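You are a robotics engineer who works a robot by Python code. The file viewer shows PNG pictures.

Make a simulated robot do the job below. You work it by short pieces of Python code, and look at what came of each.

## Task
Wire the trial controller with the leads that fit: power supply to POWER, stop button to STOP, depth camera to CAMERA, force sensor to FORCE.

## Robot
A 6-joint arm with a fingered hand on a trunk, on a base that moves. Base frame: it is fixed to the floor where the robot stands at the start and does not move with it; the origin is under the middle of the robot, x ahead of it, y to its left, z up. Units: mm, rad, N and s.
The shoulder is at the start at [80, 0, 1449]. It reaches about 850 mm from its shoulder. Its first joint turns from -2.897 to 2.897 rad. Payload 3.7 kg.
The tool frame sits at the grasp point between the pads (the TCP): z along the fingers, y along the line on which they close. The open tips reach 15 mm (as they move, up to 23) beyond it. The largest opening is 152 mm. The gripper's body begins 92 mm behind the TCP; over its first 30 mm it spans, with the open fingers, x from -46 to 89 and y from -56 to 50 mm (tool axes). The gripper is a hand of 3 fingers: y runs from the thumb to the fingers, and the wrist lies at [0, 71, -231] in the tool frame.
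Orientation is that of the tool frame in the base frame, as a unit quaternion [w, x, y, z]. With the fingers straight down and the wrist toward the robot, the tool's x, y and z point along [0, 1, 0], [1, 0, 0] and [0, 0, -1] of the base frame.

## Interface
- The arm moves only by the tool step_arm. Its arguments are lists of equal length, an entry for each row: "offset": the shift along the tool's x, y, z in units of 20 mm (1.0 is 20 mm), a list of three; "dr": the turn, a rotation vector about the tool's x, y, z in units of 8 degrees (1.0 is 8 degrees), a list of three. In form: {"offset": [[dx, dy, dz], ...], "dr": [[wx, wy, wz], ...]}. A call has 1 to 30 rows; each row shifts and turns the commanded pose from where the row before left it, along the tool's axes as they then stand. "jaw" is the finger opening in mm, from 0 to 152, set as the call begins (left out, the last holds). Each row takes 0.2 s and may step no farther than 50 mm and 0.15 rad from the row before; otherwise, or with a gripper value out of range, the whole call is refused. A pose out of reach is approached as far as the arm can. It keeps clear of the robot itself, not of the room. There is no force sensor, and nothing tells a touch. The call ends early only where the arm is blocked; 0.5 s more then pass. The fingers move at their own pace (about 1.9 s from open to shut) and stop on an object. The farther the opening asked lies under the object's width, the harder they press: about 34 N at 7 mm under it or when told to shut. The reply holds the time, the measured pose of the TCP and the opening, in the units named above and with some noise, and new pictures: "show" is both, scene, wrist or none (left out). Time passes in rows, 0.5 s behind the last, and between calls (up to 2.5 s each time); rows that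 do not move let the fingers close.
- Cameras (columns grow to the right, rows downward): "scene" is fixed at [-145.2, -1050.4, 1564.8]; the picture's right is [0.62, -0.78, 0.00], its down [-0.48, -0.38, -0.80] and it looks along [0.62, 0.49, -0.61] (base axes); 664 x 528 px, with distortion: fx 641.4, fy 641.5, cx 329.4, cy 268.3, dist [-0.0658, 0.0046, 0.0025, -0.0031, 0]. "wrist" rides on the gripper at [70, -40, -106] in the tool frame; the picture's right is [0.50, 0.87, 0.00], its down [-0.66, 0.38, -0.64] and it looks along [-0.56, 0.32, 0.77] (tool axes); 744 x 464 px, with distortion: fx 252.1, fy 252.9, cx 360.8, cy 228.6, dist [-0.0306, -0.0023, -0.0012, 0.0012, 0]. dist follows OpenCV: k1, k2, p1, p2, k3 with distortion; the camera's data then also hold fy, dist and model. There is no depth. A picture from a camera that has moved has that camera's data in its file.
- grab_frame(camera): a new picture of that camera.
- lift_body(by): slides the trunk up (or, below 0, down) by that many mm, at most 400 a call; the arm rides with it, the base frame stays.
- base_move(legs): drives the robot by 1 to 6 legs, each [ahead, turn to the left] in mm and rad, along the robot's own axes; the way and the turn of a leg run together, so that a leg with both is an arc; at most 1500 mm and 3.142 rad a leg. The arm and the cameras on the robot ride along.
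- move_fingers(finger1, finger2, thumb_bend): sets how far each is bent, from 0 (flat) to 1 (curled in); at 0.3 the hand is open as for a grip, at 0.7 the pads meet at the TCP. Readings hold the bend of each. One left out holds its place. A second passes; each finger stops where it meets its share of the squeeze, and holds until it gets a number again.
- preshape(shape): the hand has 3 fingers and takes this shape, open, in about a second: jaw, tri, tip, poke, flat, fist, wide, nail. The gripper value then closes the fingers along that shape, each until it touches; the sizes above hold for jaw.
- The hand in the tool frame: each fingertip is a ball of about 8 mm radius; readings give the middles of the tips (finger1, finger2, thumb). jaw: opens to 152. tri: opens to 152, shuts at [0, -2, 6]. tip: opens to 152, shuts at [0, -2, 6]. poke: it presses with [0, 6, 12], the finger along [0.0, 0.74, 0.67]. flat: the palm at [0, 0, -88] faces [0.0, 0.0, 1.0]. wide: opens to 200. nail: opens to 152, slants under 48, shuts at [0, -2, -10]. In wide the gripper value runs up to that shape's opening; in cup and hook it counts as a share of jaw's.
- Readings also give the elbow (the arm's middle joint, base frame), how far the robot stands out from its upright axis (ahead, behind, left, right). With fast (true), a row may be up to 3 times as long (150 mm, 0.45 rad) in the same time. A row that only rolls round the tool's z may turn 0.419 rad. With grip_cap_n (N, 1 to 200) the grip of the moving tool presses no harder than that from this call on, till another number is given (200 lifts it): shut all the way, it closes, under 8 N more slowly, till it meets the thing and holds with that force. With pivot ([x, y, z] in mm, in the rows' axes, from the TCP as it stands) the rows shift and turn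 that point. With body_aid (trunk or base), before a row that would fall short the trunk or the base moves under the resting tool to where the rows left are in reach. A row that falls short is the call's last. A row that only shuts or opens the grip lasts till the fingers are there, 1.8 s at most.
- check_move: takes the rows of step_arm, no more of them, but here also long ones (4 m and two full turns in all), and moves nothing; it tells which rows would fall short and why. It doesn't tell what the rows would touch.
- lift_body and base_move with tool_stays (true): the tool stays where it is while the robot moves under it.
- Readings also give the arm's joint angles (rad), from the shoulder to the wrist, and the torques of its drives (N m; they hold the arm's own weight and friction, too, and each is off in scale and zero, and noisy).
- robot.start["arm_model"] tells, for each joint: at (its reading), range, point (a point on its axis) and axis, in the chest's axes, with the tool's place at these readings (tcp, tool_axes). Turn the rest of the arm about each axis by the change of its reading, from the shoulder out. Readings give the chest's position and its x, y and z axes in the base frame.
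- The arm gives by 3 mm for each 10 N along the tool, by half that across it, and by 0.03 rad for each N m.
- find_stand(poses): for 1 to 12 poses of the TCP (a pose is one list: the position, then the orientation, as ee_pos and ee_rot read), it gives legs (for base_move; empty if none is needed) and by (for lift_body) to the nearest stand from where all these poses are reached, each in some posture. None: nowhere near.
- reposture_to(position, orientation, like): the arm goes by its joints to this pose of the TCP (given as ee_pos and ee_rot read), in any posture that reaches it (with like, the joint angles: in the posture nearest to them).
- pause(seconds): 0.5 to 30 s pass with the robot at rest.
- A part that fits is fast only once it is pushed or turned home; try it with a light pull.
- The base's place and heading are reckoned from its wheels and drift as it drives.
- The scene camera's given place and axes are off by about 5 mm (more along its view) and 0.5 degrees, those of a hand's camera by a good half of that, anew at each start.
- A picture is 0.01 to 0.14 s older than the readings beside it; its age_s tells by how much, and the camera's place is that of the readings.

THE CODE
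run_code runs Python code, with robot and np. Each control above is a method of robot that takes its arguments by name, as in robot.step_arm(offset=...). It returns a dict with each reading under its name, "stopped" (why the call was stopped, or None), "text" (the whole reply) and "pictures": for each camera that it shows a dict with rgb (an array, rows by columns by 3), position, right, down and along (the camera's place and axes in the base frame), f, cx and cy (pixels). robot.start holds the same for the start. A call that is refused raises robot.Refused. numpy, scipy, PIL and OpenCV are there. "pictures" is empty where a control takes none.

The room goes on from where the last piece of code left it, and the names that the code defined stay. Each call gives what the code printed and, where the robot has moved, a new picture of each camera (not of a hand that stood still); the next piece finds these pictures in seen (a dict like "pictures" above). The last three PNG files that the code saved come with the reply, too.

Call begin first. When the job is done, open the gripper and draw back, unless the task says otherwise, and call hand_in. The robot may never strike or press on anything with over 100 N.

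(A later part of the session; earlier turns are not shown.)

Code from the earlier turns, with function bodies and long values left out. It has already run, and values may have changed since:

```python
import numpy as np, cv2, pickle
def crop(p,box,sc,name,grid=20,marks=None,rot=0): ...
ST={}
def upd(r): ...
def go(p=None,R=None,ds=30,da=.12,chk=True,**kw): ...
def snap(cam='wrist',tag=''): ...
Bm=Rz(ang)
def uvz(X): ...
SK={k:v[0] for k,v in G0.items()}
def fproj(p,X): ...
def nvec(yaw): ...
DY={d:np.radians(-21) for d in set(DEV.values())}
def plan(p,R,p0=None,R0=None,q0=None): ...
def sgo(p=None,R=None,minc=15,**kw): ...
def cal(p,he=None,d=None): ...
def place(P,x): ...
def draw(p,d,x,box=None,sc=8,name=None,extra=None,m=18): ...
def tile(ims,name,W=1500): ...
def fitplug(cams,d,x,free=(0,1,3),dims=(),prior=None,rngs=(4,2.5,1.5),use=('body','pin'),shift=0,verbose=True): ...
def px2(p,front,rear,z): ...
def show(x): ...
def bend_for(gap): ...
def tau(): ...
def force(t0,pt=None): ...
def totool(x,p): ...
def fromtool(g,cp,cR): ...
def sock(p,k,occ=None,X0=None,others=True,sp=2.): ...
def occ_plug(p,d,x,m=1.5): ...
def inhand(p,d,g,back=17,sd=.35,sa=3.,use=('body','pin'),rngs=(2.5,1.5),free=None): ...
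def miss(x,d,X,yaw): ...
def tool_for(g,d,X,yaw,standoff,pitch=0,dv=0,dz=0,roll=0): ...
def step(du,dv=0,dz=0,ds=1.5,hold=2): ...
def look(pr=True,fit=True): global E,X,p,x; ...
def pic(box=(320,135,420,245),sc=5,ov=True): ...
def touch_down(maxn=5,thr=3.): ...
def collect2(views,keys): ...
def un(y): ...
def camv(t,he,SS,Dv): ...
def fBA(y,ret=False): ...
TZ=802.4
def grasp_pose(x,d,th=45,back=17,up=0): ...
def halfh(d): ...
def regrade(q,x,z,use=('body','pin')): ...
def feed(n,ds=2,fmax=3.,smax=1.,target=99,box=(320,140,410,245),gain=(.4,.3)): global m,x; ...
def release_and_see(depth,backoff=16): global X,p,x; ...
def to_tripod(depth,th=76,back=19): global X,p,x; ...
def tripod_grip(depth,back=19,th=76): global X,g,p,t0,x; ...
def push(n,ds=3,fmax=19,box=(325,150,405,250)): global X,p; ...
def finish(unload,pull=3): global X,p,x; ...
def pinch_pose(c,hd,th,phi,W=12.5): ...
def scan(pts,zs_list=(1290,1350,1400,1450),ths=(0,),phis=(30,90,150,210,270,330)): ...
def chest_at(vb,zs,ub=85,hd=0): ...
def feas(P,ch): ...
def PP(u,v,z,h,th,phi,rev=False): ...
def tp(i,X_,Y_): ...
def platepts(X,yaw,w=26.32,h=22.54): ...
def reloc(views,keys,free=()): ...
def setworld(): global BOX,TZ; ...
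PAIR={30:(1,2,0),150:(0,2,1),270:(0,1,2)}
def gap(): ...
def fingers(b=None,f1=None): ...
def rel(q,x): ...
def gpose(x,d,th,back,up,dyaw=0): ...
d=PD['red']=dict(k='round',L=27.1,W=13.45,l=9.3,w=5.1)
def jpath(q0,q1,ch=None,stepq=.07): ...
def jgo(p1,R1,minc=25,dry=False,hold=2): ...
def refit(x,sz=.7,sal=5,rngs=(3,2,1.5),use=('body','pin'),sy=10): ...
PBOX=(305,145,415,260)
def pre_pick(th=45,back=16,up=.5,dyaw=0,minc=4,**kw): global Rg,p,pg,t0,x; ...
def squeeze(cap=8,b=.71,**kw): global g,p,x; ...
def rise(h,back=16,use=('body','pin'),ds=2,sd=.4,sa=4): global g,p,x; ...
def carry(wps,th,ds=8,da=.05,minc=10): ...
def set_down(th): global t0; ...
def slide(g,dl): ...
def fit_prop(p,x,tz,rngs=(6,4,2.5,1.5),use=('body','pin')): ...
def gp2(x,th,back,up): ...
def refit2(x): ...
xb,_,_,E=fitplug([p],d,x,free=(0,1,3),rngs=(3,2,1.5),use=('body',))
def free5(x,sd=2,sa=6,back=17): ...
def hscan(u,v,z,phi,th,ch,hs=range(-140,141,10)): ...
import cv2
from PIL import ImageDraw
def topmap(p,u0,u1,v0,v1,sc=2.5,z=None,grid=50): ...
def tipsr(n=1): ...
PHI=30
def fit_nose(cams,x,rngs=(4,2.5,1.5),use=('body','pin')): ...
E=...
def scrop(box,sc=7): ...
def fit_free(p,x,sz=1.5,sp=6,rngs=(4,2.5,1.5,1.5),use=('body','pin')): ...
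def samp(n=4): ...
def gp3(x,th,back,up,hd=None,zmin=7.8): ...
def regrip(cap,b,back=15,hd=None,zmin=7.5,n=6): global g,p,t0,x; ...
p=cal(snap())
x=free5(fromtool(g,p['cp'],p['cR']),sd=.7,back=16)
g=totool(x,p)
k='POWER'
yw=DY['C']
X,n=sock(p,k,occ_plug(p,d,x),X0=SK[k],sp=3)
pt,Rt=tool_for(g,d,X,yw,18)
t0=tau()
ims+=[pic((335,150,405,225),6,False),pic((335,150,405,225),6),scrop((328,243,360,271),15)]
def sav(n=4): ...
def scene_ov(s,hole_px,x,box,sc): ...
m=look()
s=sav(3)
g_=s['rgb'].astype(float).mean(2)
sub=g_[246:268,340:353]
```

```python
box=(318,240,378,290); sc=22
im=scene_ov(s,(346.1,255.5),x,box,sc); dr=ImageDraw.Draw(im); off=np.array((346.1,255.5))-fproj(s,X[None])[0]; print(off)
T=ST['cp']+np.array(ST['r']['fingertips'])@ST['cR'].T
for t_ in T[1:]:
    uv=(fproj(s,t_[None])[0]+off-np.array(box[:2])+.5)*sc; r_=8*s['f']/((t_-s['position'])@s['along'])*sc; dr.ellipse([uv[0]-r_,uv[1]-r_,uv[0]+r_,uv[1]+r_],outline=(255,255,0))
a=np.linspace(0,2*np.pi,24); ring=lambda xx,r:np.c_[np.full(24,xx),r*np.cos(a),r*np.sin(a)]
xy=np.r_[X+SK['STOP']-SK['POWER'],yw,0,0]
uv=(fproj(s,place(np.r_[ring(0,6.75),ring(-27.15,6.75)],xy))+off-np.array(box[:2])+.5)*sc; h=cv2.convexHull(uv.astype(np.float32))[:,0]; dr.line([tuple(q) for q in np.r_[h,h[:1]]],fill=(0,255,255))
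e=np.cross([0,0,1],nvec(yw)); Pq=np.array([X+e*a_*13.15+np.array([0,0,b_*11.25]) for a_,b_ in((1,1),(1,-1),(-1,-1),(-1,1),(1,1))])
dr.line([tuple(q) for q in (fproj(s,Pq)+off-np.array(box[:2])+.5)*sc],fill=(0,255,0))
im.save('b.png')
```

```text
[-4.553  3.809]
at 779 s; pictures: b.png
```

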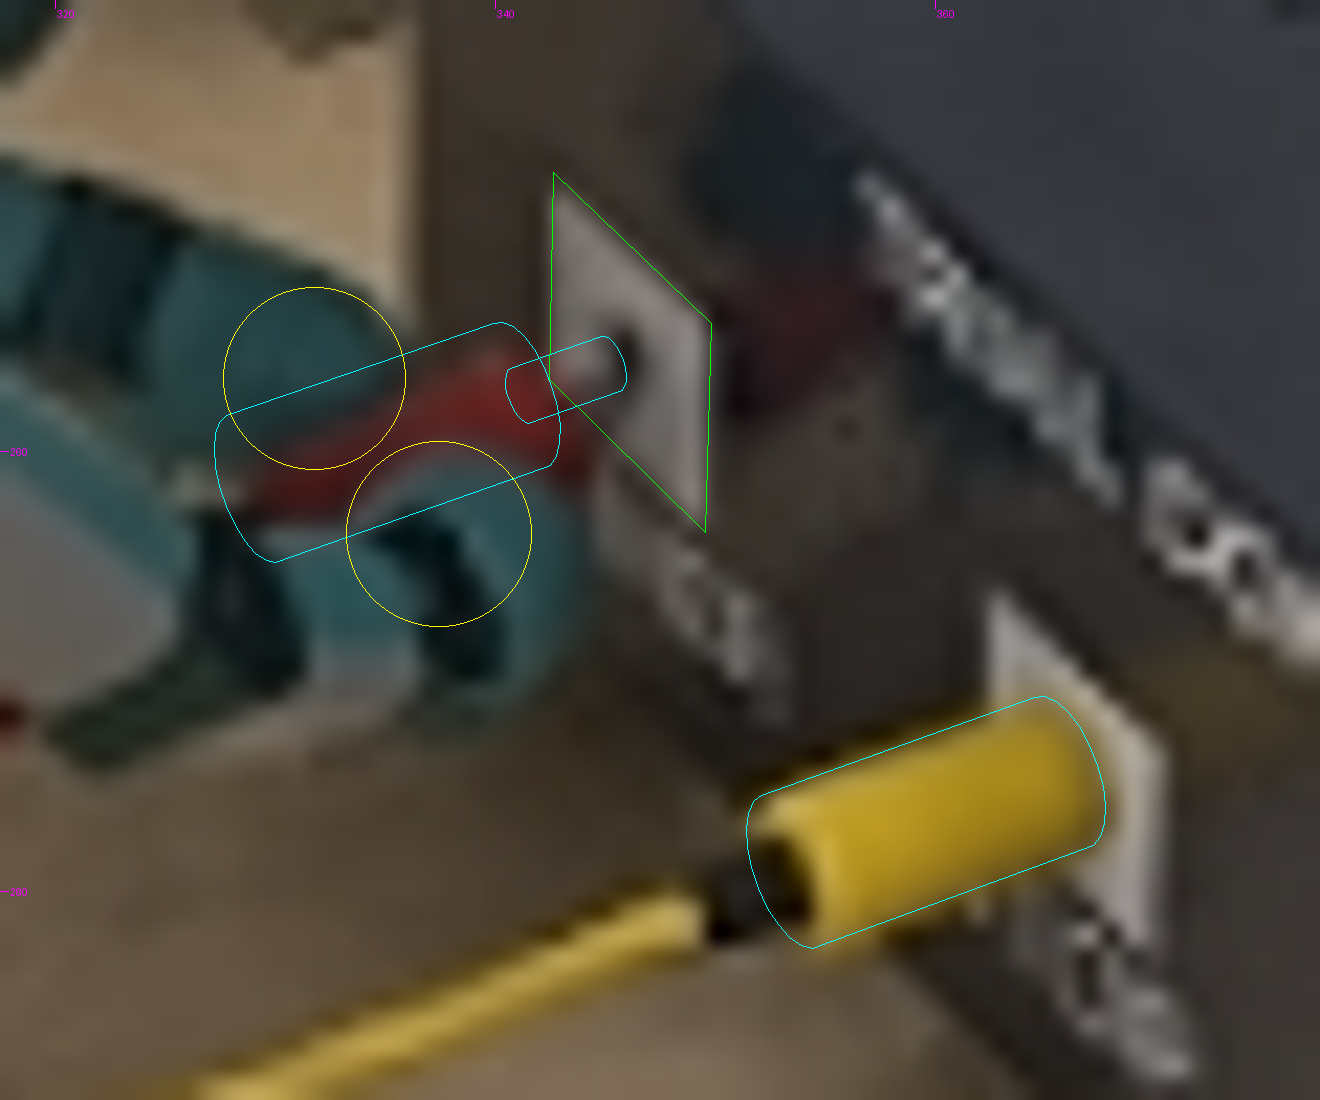

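```python
DL=3.5
def Xc_(): 
    v=X-p['position']; return X-v/np.linalg.norm(v)*DL
def look3(pr=True,fit=True):
    global p,x,X,E
    p=cal(snap()); xg=fromtool(g,p['cp'],p['cR'])
    if fit: x,E=inhand(p,d,g,sa=1.0)
    else: x,E=xg,[np.zeros((0,2))]
    X,n=sock(p,k,occ_plug(p,d,x),X0=X,sp=3); m=miss(x,d,Xc_(),yw)
    if pr: print('miss',m.round(2),'(rigid',miss(xg,d,Xc_(),yw).round(2),') yaw %.1f pitch %.1f roll %.1f'%(np.degrees(x[3]-yw),np.degrees(x[4]),np.degrees(x[5])),'sock',uvz(X),'F',force(t0),'gap',gap())
    return m
def sview(hole_px,sc=15,n=3,w=(18,14,12,14)):
    global s
    s=sav(n); hx,hy=int(hole_px[0]),int(hole_px[1]); box=(hx-w[0],hy-w[2],hx+w[1],hy+w[3])
    return [crop(s,box,sc,None),scene_ov(s,np.array(hole_px)+fproj(s,X[None])[0]-fproj(s,Xc_()[None])[0],x,box,sc)]
step(-4); step(0,1.2,3.5); m=look3()
step(-m[0]-3,-m[1],-m[2]); m=look3()
tile([pic((335,150,405,225),6,False),pic((335,150,405,225),6)]+sview((346.1,255.5)),'b.png',1000)
```

```text
miss [-4.3  -0.74  0.92] (rigid [-4.36 -0.51  0.85] ) yaw -0.4 pitch 0.1 roll 0.0 sock [ 784.8 -201.9  839. ] F [ 1.5  0.8 -1.5] gap 8.9
miss [-2.1  -0.38 -1.27] (rigid [-2.18 -0.3  -1.33] ) yaw -0.1 pitch 0.1 roll 0.0 sock [ 783.9 -201.4  840.2] F [ 1.   1.1 -0.9] gap 8.9
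at 782 s; pictures: scene, wrist, b.png
```

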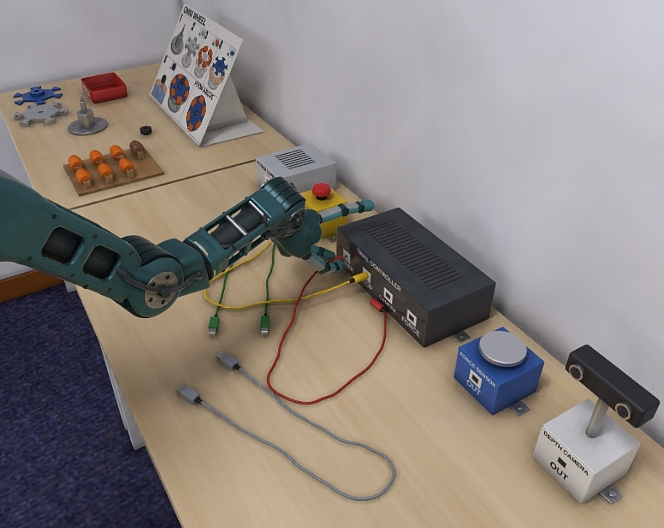

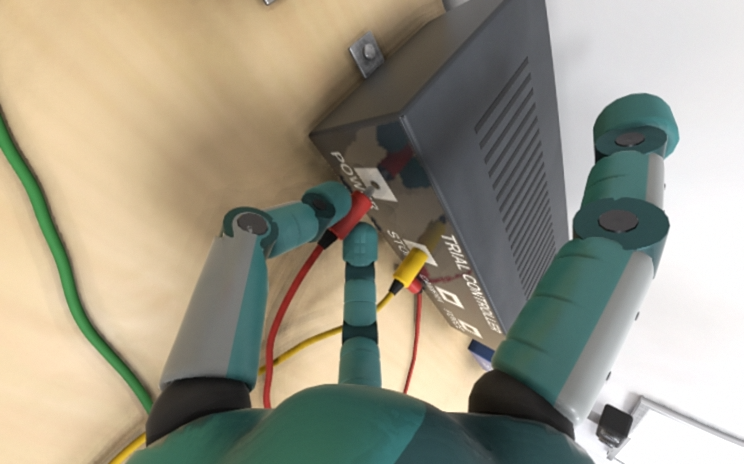

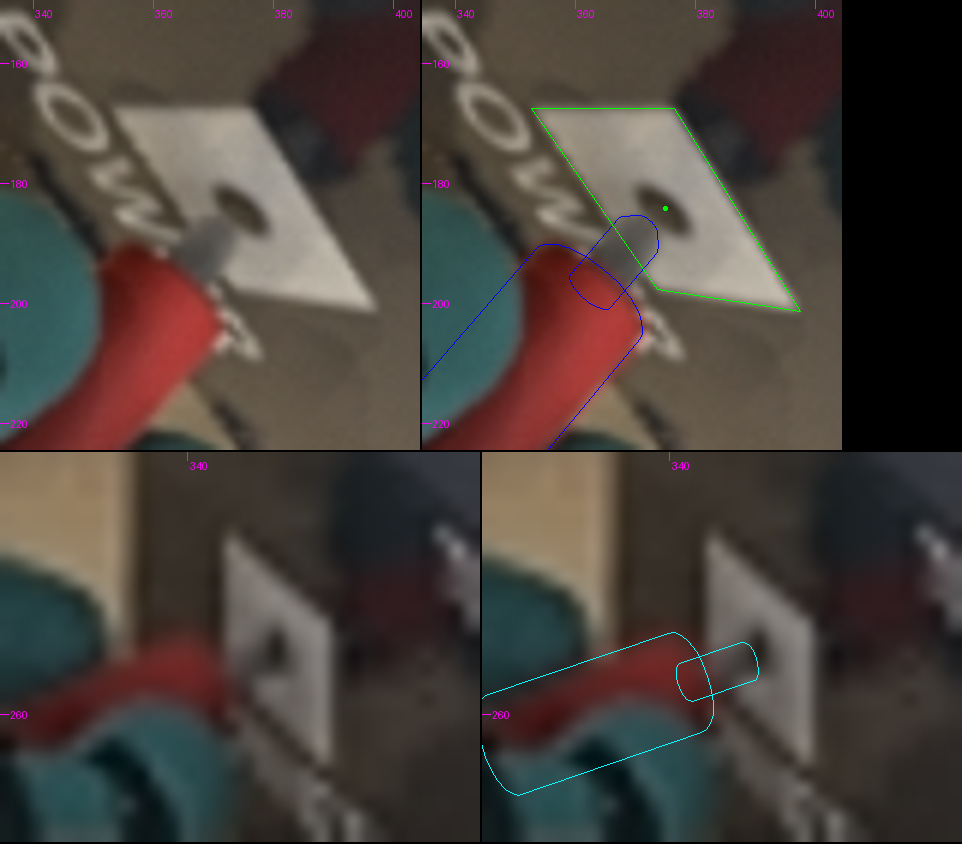

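```python
def feed3(n,ds=1.5,fmax=2.5,smax=1.,target=99,box=(335,150,405,225),gain=(.6,.6),sc=5):
    global m,x
    ims=[]
    for i in range(n):
        step(min(ds,max(.5,target-m[0])),-gain[0]*m[1],-gain[1]*m[2]); m=look3(pr=False,fit=False); F=force(t0)
        xb,E=inhand(p,d,g,back=14,sd=1.5,sa=3,use=('body',),rngs=(4,2,1.5)); sl=(xb[:3]-x[:3])@Bm
        print('depth/side/up',m.round(1),'F',F,'body shift',sl.round(1),'sock',uvz(X),gap()); ims.append(pic(box,sc,False))
        if F[0]<-fmax or abs(sl[0])>smax or m[0]>target-.3: break
    return ims
step(.6,.3,1.0); m=look3(); t0=tau()
ims=[pic((335,150,405,225),5,False)]+feed3(3,ds=1.3)
tile(ims+sview((346.1,255.5),13),'b.png')
```

```text
miss [-1.67  0.68 -0.32] (rigid [-1.82  0.78 -0.52] ) yaw -0.2 pitch 0.3 roll 0.0 sock [ 784.1 -202.2  840.4] F [ 0.1  0.2 -0.3] gap 8.9
depth/side/up [-0.7  0.1 -0.8] F [ 1.   0.7 -1. ] body shift [ 0.2 -0.2 -0.1] sock [ 784.2 -201.9  840.9] 8.9
depth/side/up [ 0.  -0.4 -0.1] F [ 0.5  0.9 -0.7] body shift [ 0.   0.1 -0.3] sock [ 784.8 -201.5  840.6] 8.9
depth/side/up [1.2 0.2 0.8] F [-0.8  0.3 -0.7] body shift [-0.4  0.1 -0.3] sock [ 784.9 -201.9  839.8] 8.9
at 785 s; pictures: scene, wrist, b.png
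```

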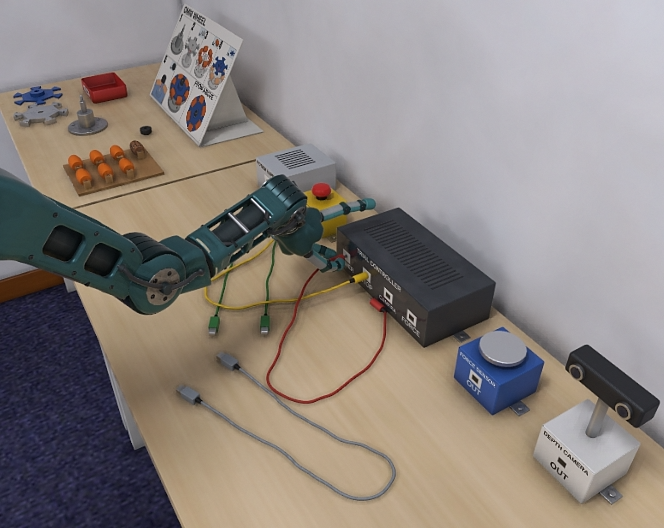

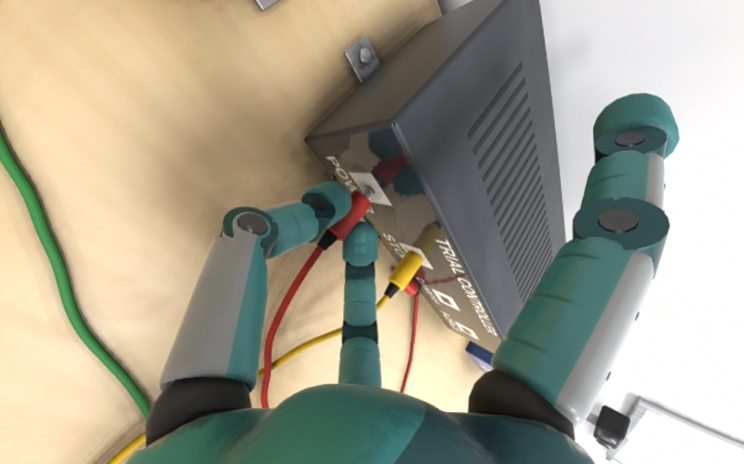

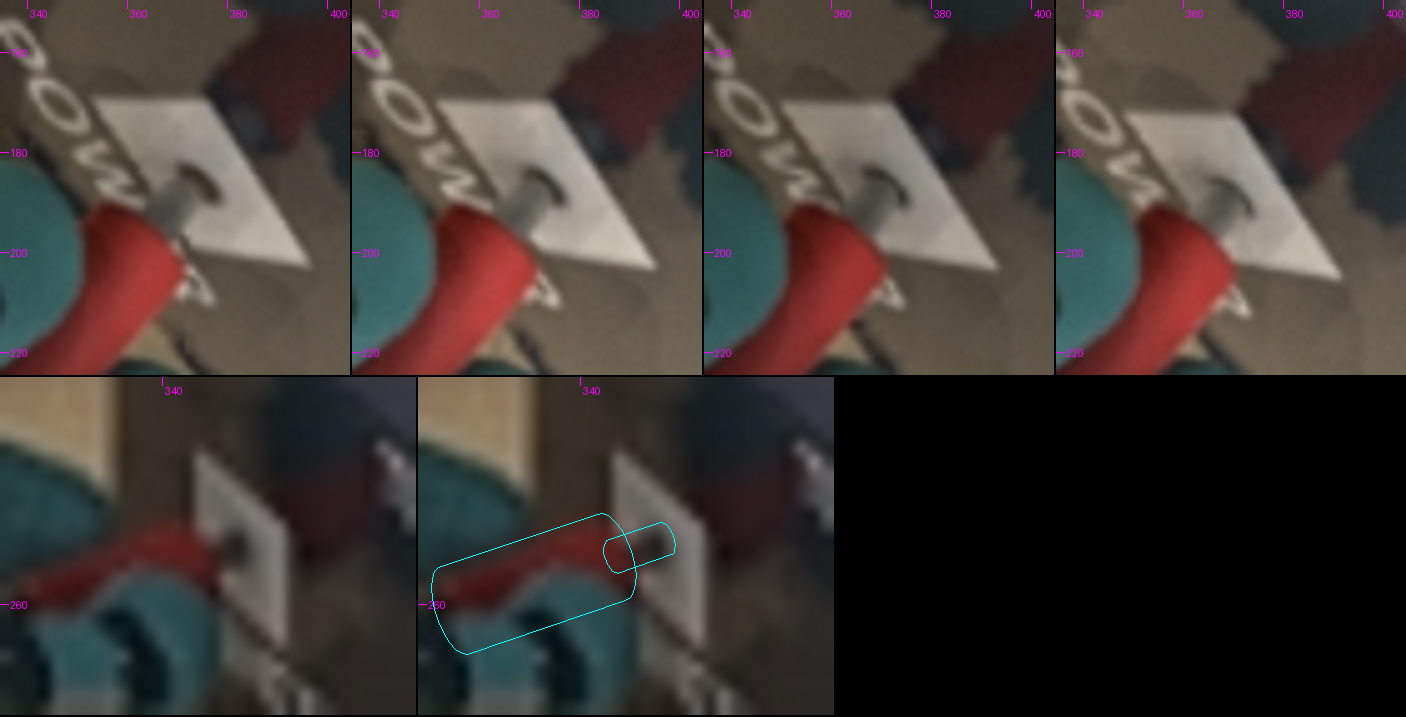

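```python
ims=feed3(4,ds=1.3,fmax=3.5,gain=(.4,.3),target=9.3)
tile(ims+sview((346.1,255.5),13),'b.png')
```

```text
depth/side/up [2.6 0.4 1.5] F [-1.1  0.8 -1.5] body shift [-1.4  0.  -1. ] sock [ 784.8 -202.1  838.8] 8.9
at 786 s; pictures: scene, wrist, b.png
```

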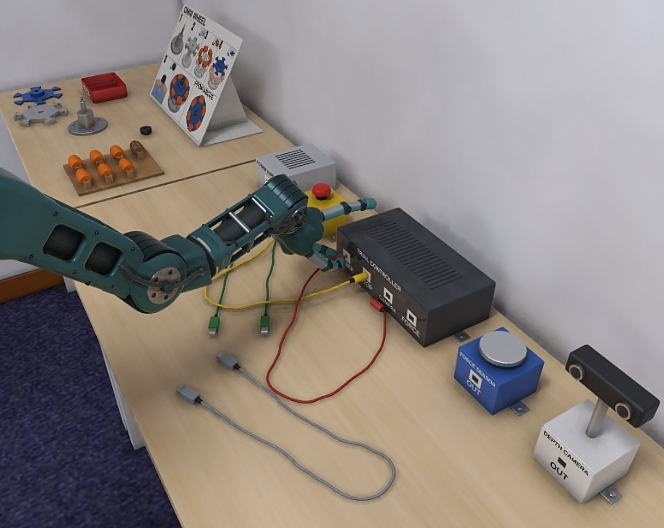

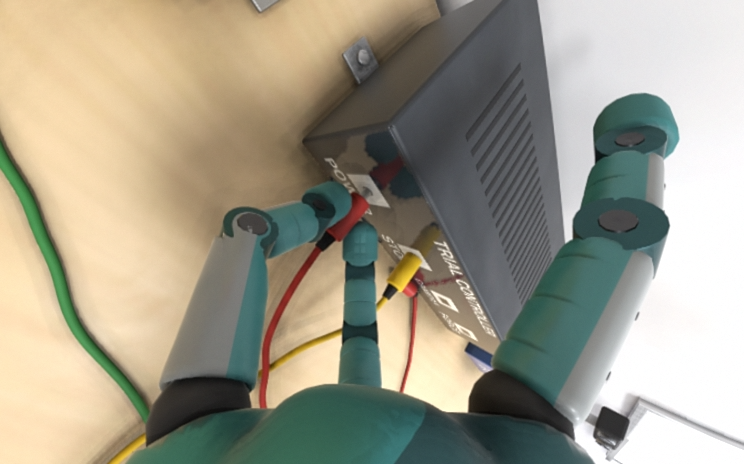

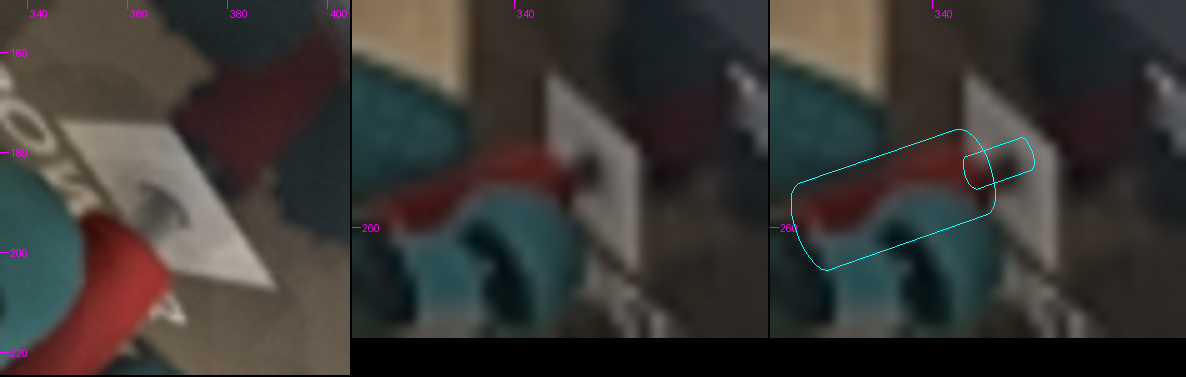

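```python
pc=p; ims=[crop(p,(345,170,395,215),10,None)]
step(-4.5); p=cal(snap()); g_old=g
x,E=inhand(p,d,g,back=16,sd=.5,sa=6,rngs=(4,3,2,1.5)); print(show(x),rel(p,x),show(fromtool(g,p['cp'],p['cR'])))
g=totool(x,p); m=look3()
tile(ims+[crop(p,(345,170,395,215),10,None),pic((320,160,400,245),5.3)]+sview((346.1,255.5),13),'b.png')
```

```text
[ 770.6 -195.9  848. ] yaw 10.8 pitch 19.4 roll 0.0 [[-18.2, -13.5, 2.1], [-11.7, 9.8, -1.0]] [ 772.2 -199.7  843. ] yaw -1.2 pitch 0.0 roll 0.0
miss [-4.48  6.37  9.14] (rigid [-4.45  6.36  9.16] ) yaw 12.0 pitch 19.4 roll 0.0 sock [ 784.9 -202.5  839.3] F [-0.6 -0.   0.8] gap 8.4
at 788 s; pictures: scene, wrist, b.png
```

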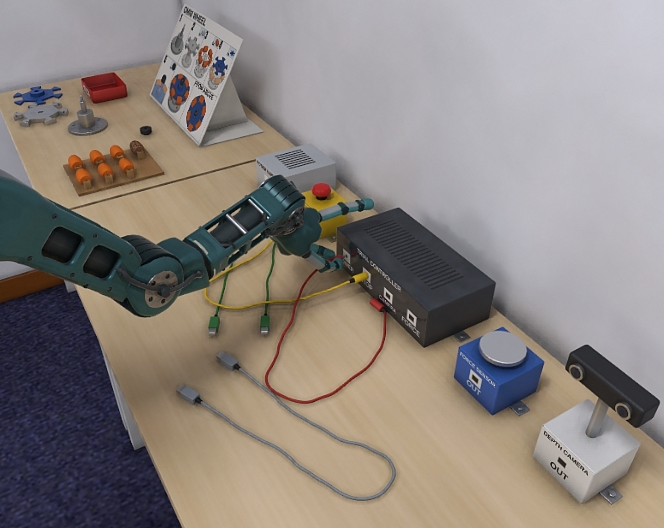

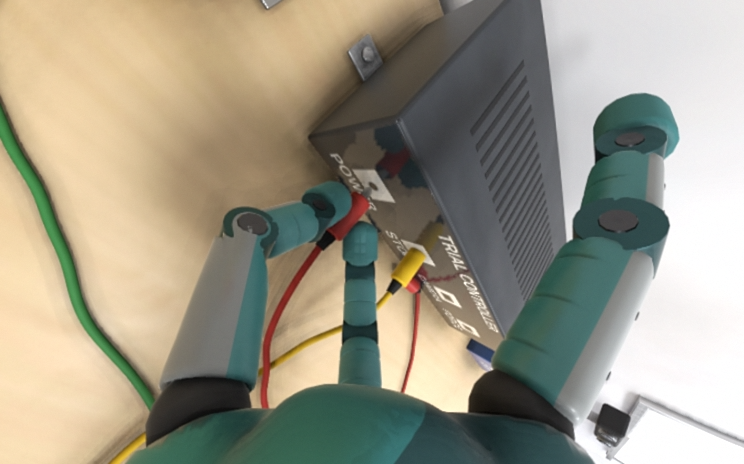

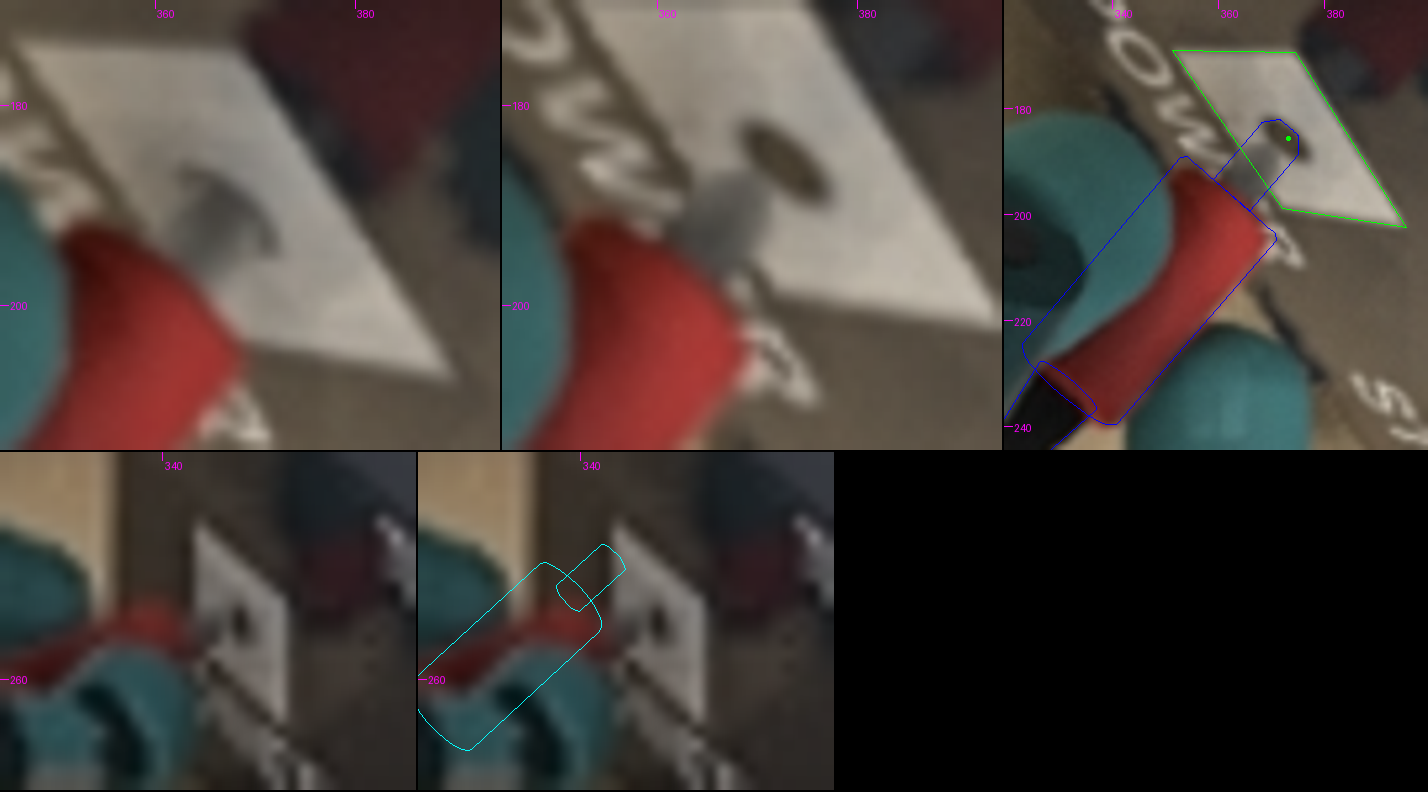

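```python
g=g_old
print(tipsr())
ims=[]
for sa in (1,3,6):
    x,E=inhand(p,d,g,back=16,sd=.7,sa=sa,use=('body',),rngs=(3,2,1.5)); print(sa,show(x),rel(p,x),miss(x,d,Xc_(),yw).round(1),[len(e) for e in E])
    ims.append(pic((320,160,400,245),5.5))
x,E=inhand(p,d,g,back=16,sd=.7,sa=3,use=('body',),rngs=(3,2,1.5))
box=(322,240,360,272)
ims.append(scene_ov(s,np.array((346.1,255.5))+fproj(s,X[None])[0]-fproj(s,Xc_()[None])[0],x,box,16)); ims.append(crop(s,box,16,None))
tile(ims,'b.png')
```

```text
([(113.5, 0.3, -12.2), (13.9, 0.3, 6.6), (14.2, 0.3, 8.1)], [0.04, 0.66, 0.68])
1 [ 771.4 -199.7  841.9] yaw -1.2 pitch -0.0 roll 0.0 [[-15.6, -13.2, 2.0], [-13.5, 11.1, 1.3]] [-2.8  0.7 -0. ] [25]
3 [ 771.4 -199.8  841.9] yaw -1.3 pitch -0.5 roll 0.0 [[-15.6, -13.2, 2.0], [-13.6, 11.1, 1.3]] [-2.8  0.7 -0.2] [25]
6 [ 771.5 -200.1  841.4] yaw -2.7 pitch -2.7 roll 0.0 [[-15.4, -13.3, 1.8], [-13.9, 11.1, 1.2]] [-2.7  0.2 -1. ] [26]
at 788 s; pictures: b.png
```

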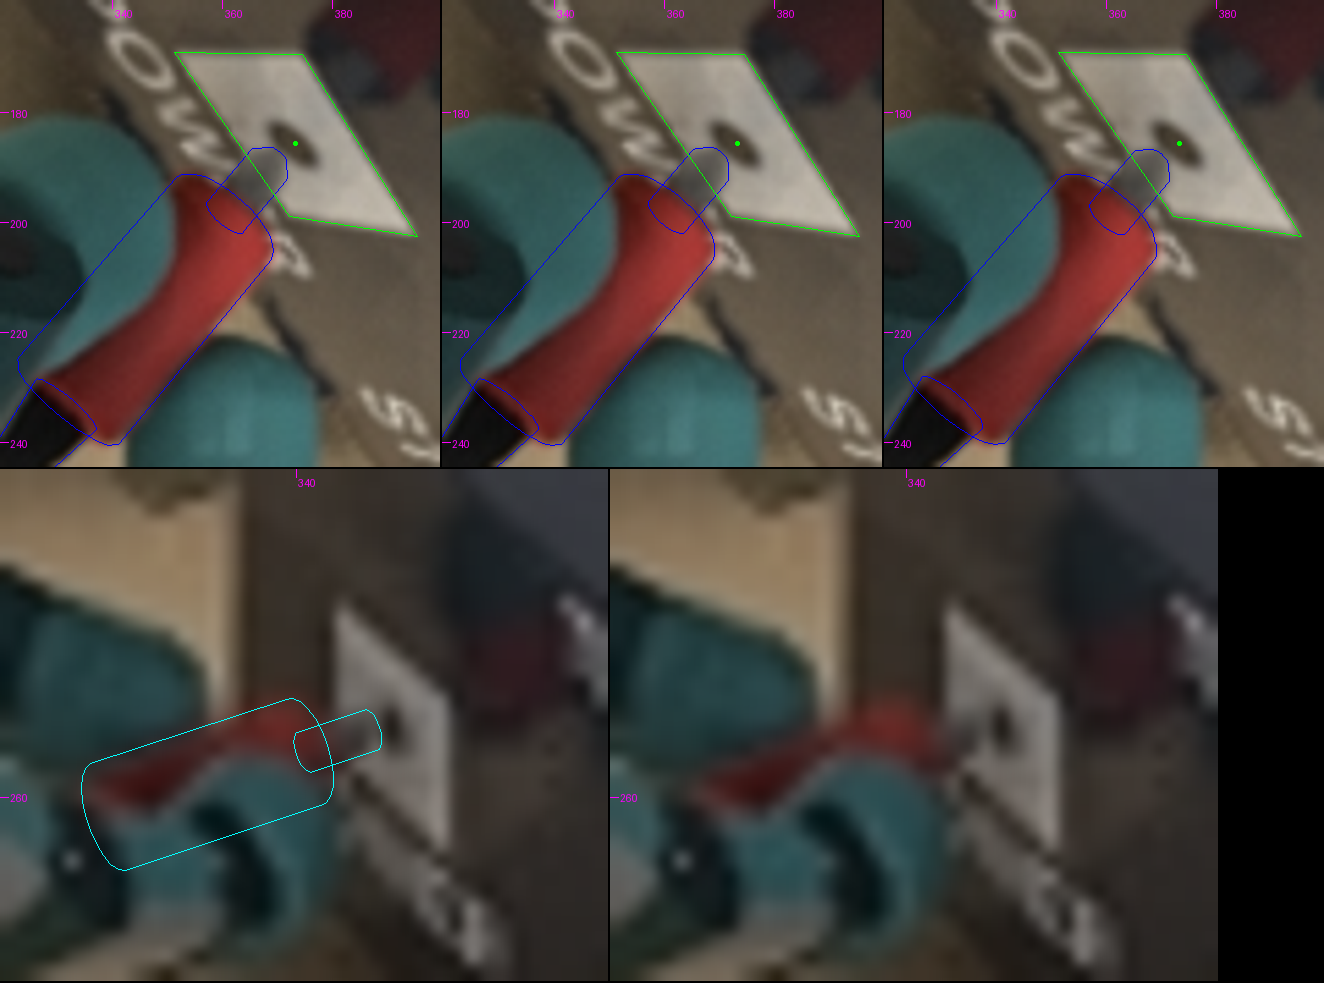

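```python
g=totool(x,p)
def sockpx():
    global p,X
    p=cal(snap()); xg=fromtool(g,p['cp'],p['cR']); X,n=sock(p,k,occ_plug(p,d,xg),X0=X,sp=3); return fproj(p,X[None])[0].round(2)
for i in range(4):
    print(ST['r']['clock'],sockpx(),uvz(X),gap()); upd(robot.pause(seconds=.5))
for i in range(3):
    go(hold=1); print('hold',ST['r']['clock'],sockpx(),uvz(X),gap())
```

```text
787.6 [373.15 185.6 ] [ 784.8 -202.4  839.5] 8.4
788.1 [373.07 185.63] [ 784.8 -202.4  839.5] 8.4
788.6 [372.97 185.68] [ 784.8 -202.5  839.2] 8.4
789.1 [372.94 185.69] [ 784.9 -202.5  839.1] 8.4
hold 790.1 [372.96 185.68] [ 784.9 -202.5  839.1] 8.4
hold 790.6 [372.95 185.67] [ 784.9 -202.5  839.1] 8.4
hold 791.1 [372.96 185.66] [ 784.8 -202.4  839.3] 8.4
at 791 s; pictures: scene, wrist
```

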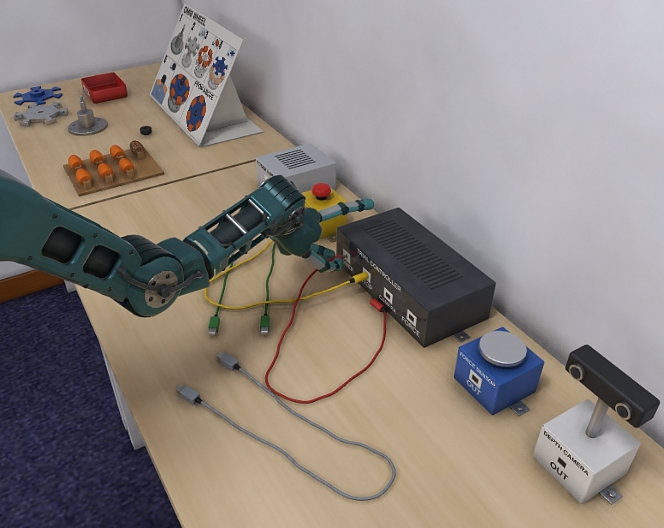

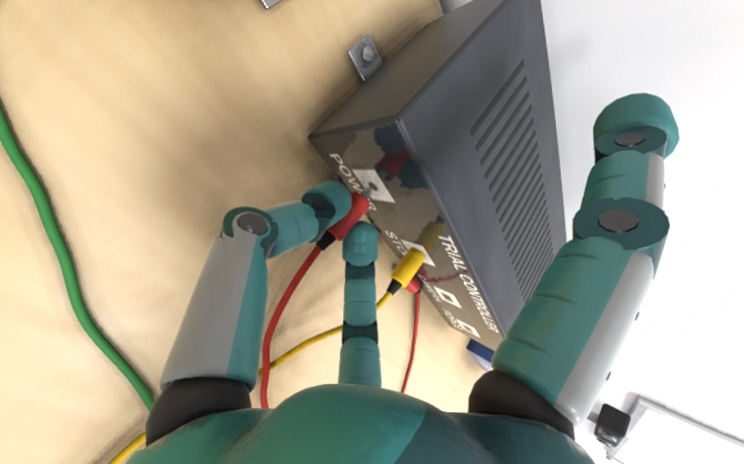

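```python
step(-10,ds=3)
for i in range(8):
    m=look3(pr=False,fit=False); print(m.round(2),uvz(X),force(t0),gap())
    if i<7: step(1.4)
x,E=inhand(p,d,g,back=16,sd=.5,sa=2,use=('body',),rngs=(2,1.5)); print(show(x),rel(p,x),miss(x,d,Xc_(),yw).round(1))
```

```text
[-12.3    0.23  -0.38] [ 784.6 -202.   839.6] [ 0.5  0.2 -0.8] 8.4
[-10.12   0.14  -0.9 ] [ 783.8 -201.9  840.1] [-0.3  0.1  0.3] 8.4
[-8.62  0.54  0.15] [ 783.7 -202.3  839. ] [ 1.1  0.5 -0.6] 8.4
[-7.93  0.07  0.17] [ 784.4 -201.9  839. ] [ 1.   0.5 -0.9] 8.4
[-7.8   0.05  0.11] [ 785.7 -201.9  839. ] [ 0.8  0.3 -0.6] 8.4
[-5.39 -0.15  0.11] [ 784.6 -201.7  839. ] [ 0.3  0.3 -0. ] 8.4
[-3.92  0.18 -0.09] [ 784.5 -202.   839.2] [ 0.9  0.6 -0.8] 8.4
[-2.79 -0.62 -0.68] [ 784.8 -201.2  839.8] [ 1.8  1.  -2.1] 8.4
[ 771.1 -199.8  841.8] yaw -1.5 pitch -0.5 roll 0.0 [[-15.5, -13.2, 2.0], [-13.5, 11.1, 1.3]] [-2.9 -0.7 -0.8]
at 798 s; pictures: scene, wrist
```

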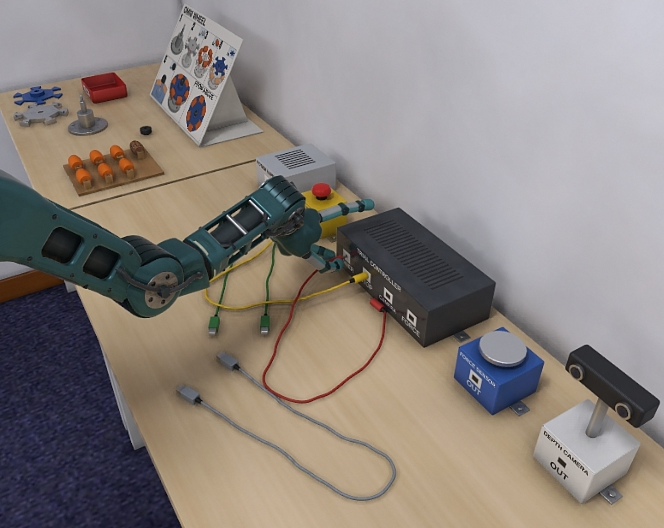

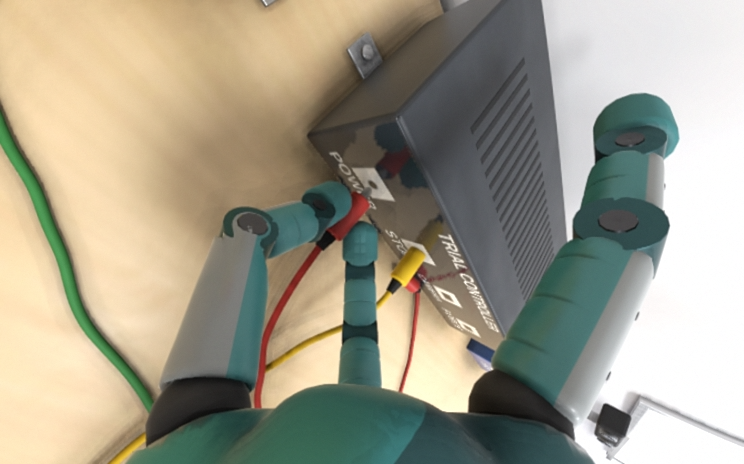

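```python
def ring_ov(q,Xh,xx,box,sc,R=(3.5,2.75)):
    im=crop(q,box,sc,None); dr=ImageDraw.Draw(im); a=np.linspace(0,2*np.pi,40); e=np.cross([0,0,1],nvec(yw))
    for r_ in R:
        P=Xh+np.outer(np.cos(a),e)*r_+np.outer(np.sin(a),[0,0,1])*r_; dr.line([tuple(t) for t in (fproj(q,P)-np.array(box[:2])+.5)*sc],fill=(0,255,0))
    P=place(np.c_[np.full(40,d['l']),np.cos(a)*d['w']/2,np.sin(a)*d['w']/2],xx); dr.line([tuple(t) for t in (fproj(q,P)-np.array(box[:2])+.5)*sc],fill=(255,0,255))
    return im
xc,E=inhand(pc,d,g,back=16,sd=.5,sa=2,use=('body',),rngs=(2,1.5)); Xp,n=sock(pc,k,occ_plug(pc,d,xc),X0=X,sp=3)
v_=(Xp-pc['position']); v_/=np.linalg.norm(v_); print(v_@Bm)
for dl in (0,1,2,2.5,3,3.5,4,5): print(dl,miss(xc,d,Xp-v_*dl,yw).round(2))
bx=(352,175,384,207)
tile([crop(pc,bx,15,None),ring_ov(pc,Xp,xc,bx,15),ring_ov(p,X,x,(356,170,388,202),15)],'b.png')
```

```text
[ 0.4   -0.487 -0.776]
0 [-0.04  1.83  2.76]
1 [0.37 1.36 1.98]
2 [0.78 0.88 1.2 ]
2.5 [0.99 0.64 0.82]
3 [1.2  0.41 0.43]
3.5 [1.41 0.17 0.04]
4 [ 1.61 -0.07 -0.35]
5 [ 2.03 -0.54 -1.13]
at 798 s; pictures: b.png
```

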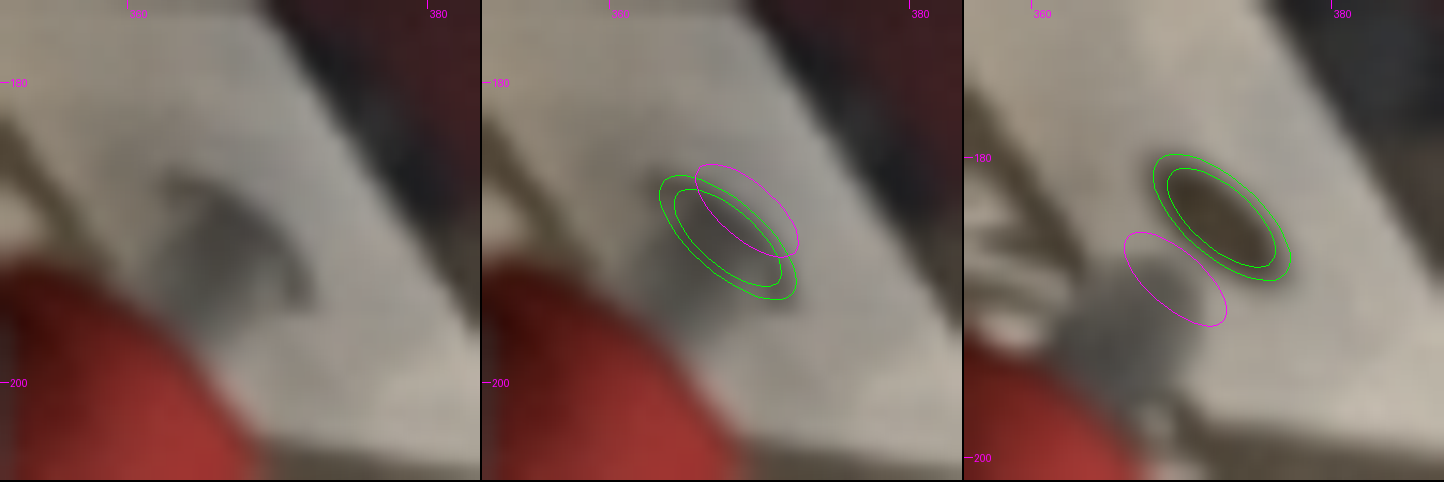

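```python
g=totool(x,p); DL=3.6
def fstep(du,dv=0,dz=0,box=(345,165,395,215),sc=6):
    global m,x,xb
    step(du,dv,dz); m=look3(pr=False,fit=False); F=force(t0)
    xb,E=inhand(p,d,g,back=15,sd=.7,sa=3,use=('body',),rngs=(3,2,1.5)); sl=(xb[:3]-x[:3])@Bm; mb=miss(xb,d,Xc_(),yw)
    print('rigid',m.round(1),'fit',mb.round(1),'F',F,'shift',sl.round(1),'yp',np.degrees([xb[3]-yw,xb[4]]).round(1),gap())
    return mb,F,sl,pic(box,sc,False)
ims=[]
for du,dz in ((1.6,.3),(1.3,0),(1.3,0),(1.2,-.4),(1.2,-.3)):
    mb,F,sl,im=fstep(du,0,dz); ims.append(im)
    if F[0]<-3 or np.abs(sl).max()>.9: break
tile(ims,'b.png')
```

```text
rigid [-0.6 -0.2 -1.1] fit [-0.6 -0.2 -1.1] F [ 2.   1.1 -1.5] shift [ 0.1  0.  -0. ] yp [-0.4 -0.5] 8.4
rigid [ 0.1 -0.6 -0.3] fit [ 0.1 -0.4 -0.6] F [ 2.2  1.3 -2.5] shift [-0.   0.1 -0.2] yp [-0.  -1.1] 8.4
rigid [ 1.3 -0.4 -0.5] fit [ 1.  -0.3 -0.7] F [-1.8  0.3  0.2] shift [-0.2  0.1 -0.2] yp [ 0.1 -0.8] 8.4
rigid [1.8 0.1 0.1] fit [ 1.4  0.1 -0.1] F [-2.2  0.3 -0.3] shift [-0.4 -0.  -0.1] yp [-0.3 -0.6] 8.4
rigid [ 3.9 -0.5 -1. ] fit [ 1.9 -0.9 -1.6] F [-2.2  0.1  0.9] shift [-2.  -0.1 -0.6] yp [-2.3 -0.1] 8.3
at 801 s; pictures: scene, wrist, b.png
```

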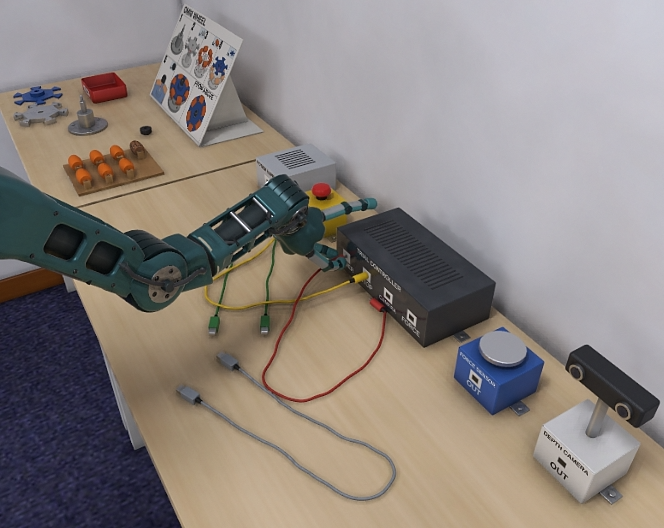

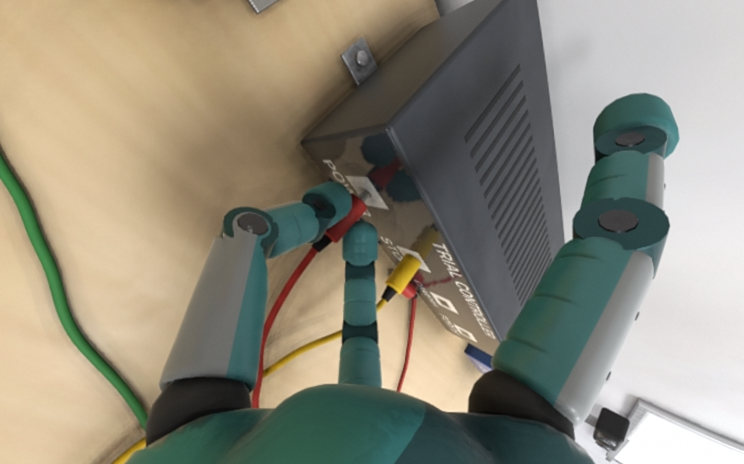

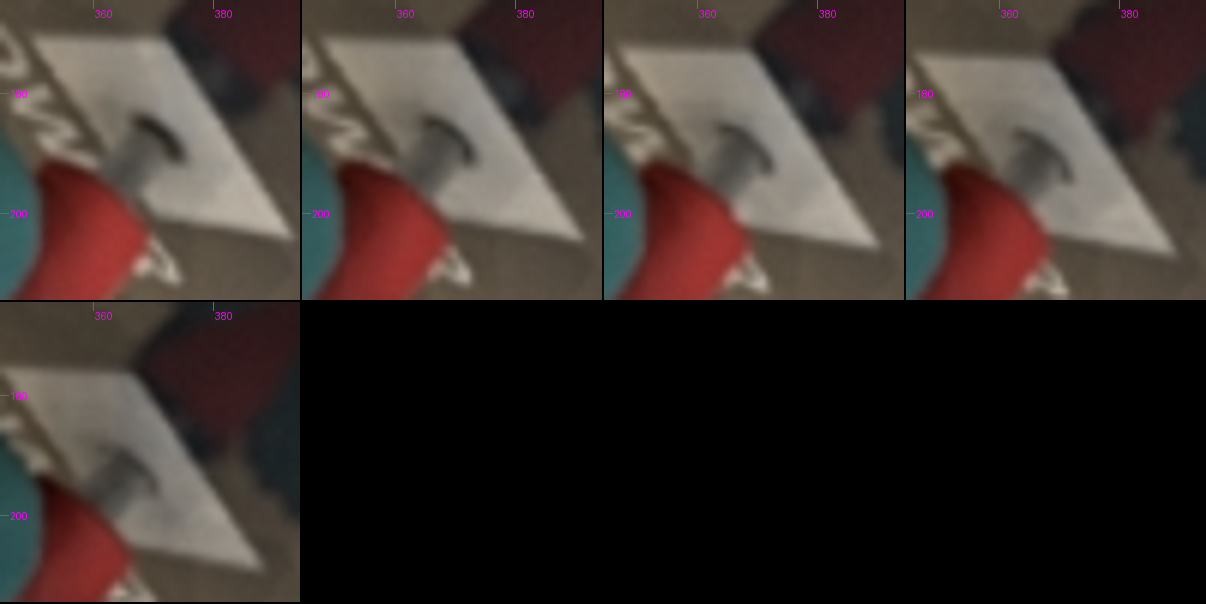

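```python
step(-7,ds=1.5); p=cal(snap()); x,E=inhand(p,d,g,back=14,sd=1.5,sa=3,use=('body',),rngs=(4,2,1.5)); print(show(x),rel(p,x),gap()); g=totool(x,p)
ims=[draw(p,d,x,PBOX,4)]
carry([(725,-188,TZ+16,0)],40,ds=5,da=.04,minc=3)
def tipc(): return ST['cp']+ST['cR']@np.mean(np.array(ST['r']['fingertips'])[list(PAIR[PHI][:2])],0)
t0=tau(); go(ST['cp']+[0,0,TZ+9.3-tipc()[2]],ds=1.5,hold=2); print(force(t0),gap())
fingers(bend_for(d['W']+1.)); p=cal(snap()); print(force(t0),tipsr())
x=fromtool(g,p['cp'],p['cR']); x[2]=TZ+d['W']/2; x[4]=0
x=fit_free(p,x,rngs=(6,4,2.5,1.5)); ims+=[draw(p,d,x,PBOX,4),crop(p,(290,160,390,270),4.2,None)]
tile(ims,'b.png')
```

```text
[ 771.8 -200.9  841.3] yaw -9.3 pitch 0.1 roll 0.0 [[-14.2, -6.8, 6.2], [-16.1, 6.2, 4.4]] -2.7
[0.4 0.2 1.6] -2.7
[-0.1  1.3  3.2] ([(113.5, 0.3, -12.2), (17.1, 0.5, 5.8), (17.6, -0.3, 6.9)], [0.04, 0.66, 0.66])
  fit n [[26, 13]] med res 0.75 px
[ 735.  -181.7  812. ] yaw 14.3 pitch 9.1 roll -0.7 [[-16.4, -17.5, -2.8], [-8.6, 11.1, -4.5]]
at 810 s; pictures: scene, wrist, b.png
```

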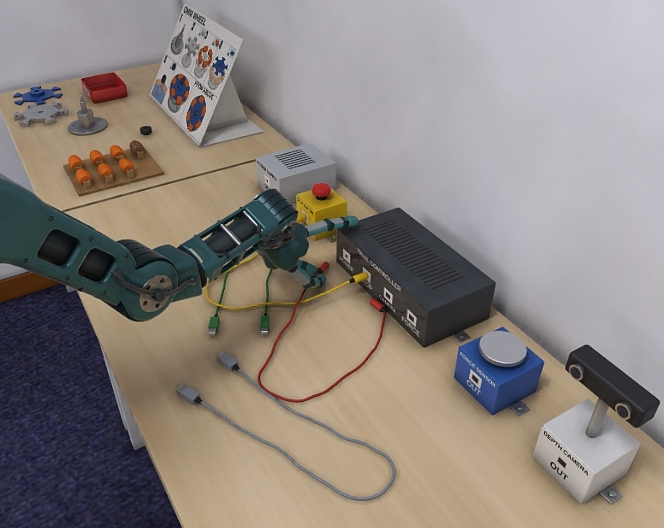

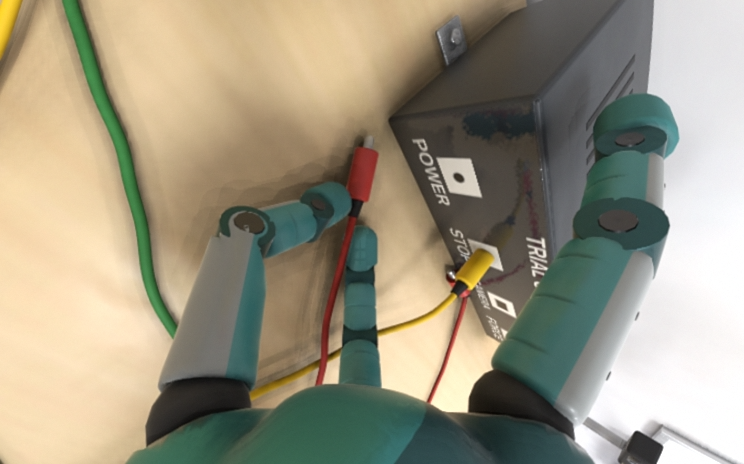

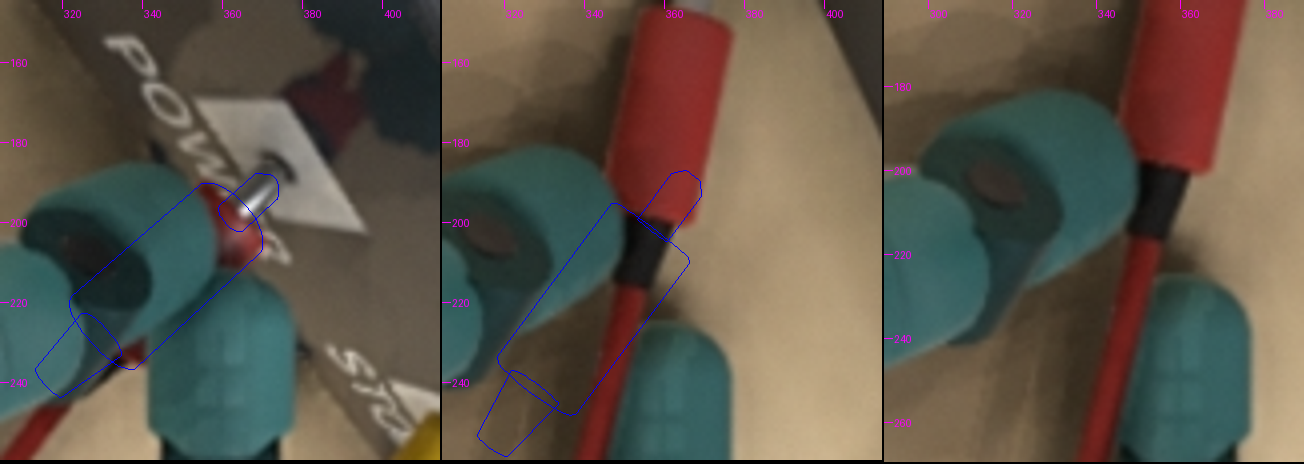

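```python
s=sav(3); p=cal(snap())
x=px2(p,(366,149),(357,199),TZ+d['W']/2+5)
x,_,_,E=fitplug([p],d,x,free=(0,1,2,3,4),rngs=(6,4,2.5,1.5)); print(show(x),rel(p,x))
tile([draw(p,d,x,(300,120,420,260),5),crop(s,(285,245,345,305),12,None),crop(p,(280,200,420,400),3.5,None)],'b.png')
```

```text
fit n [[70, 17]] med res 0.05 px
[ 759.4 -166.9  805.7] yaw 29.7 pitch -11.4 roll 0.0 [[-47.7, -13.7, -8.5], [-32.5, 11.7, -6.3]]
at 810 s; pictures: b.png
```

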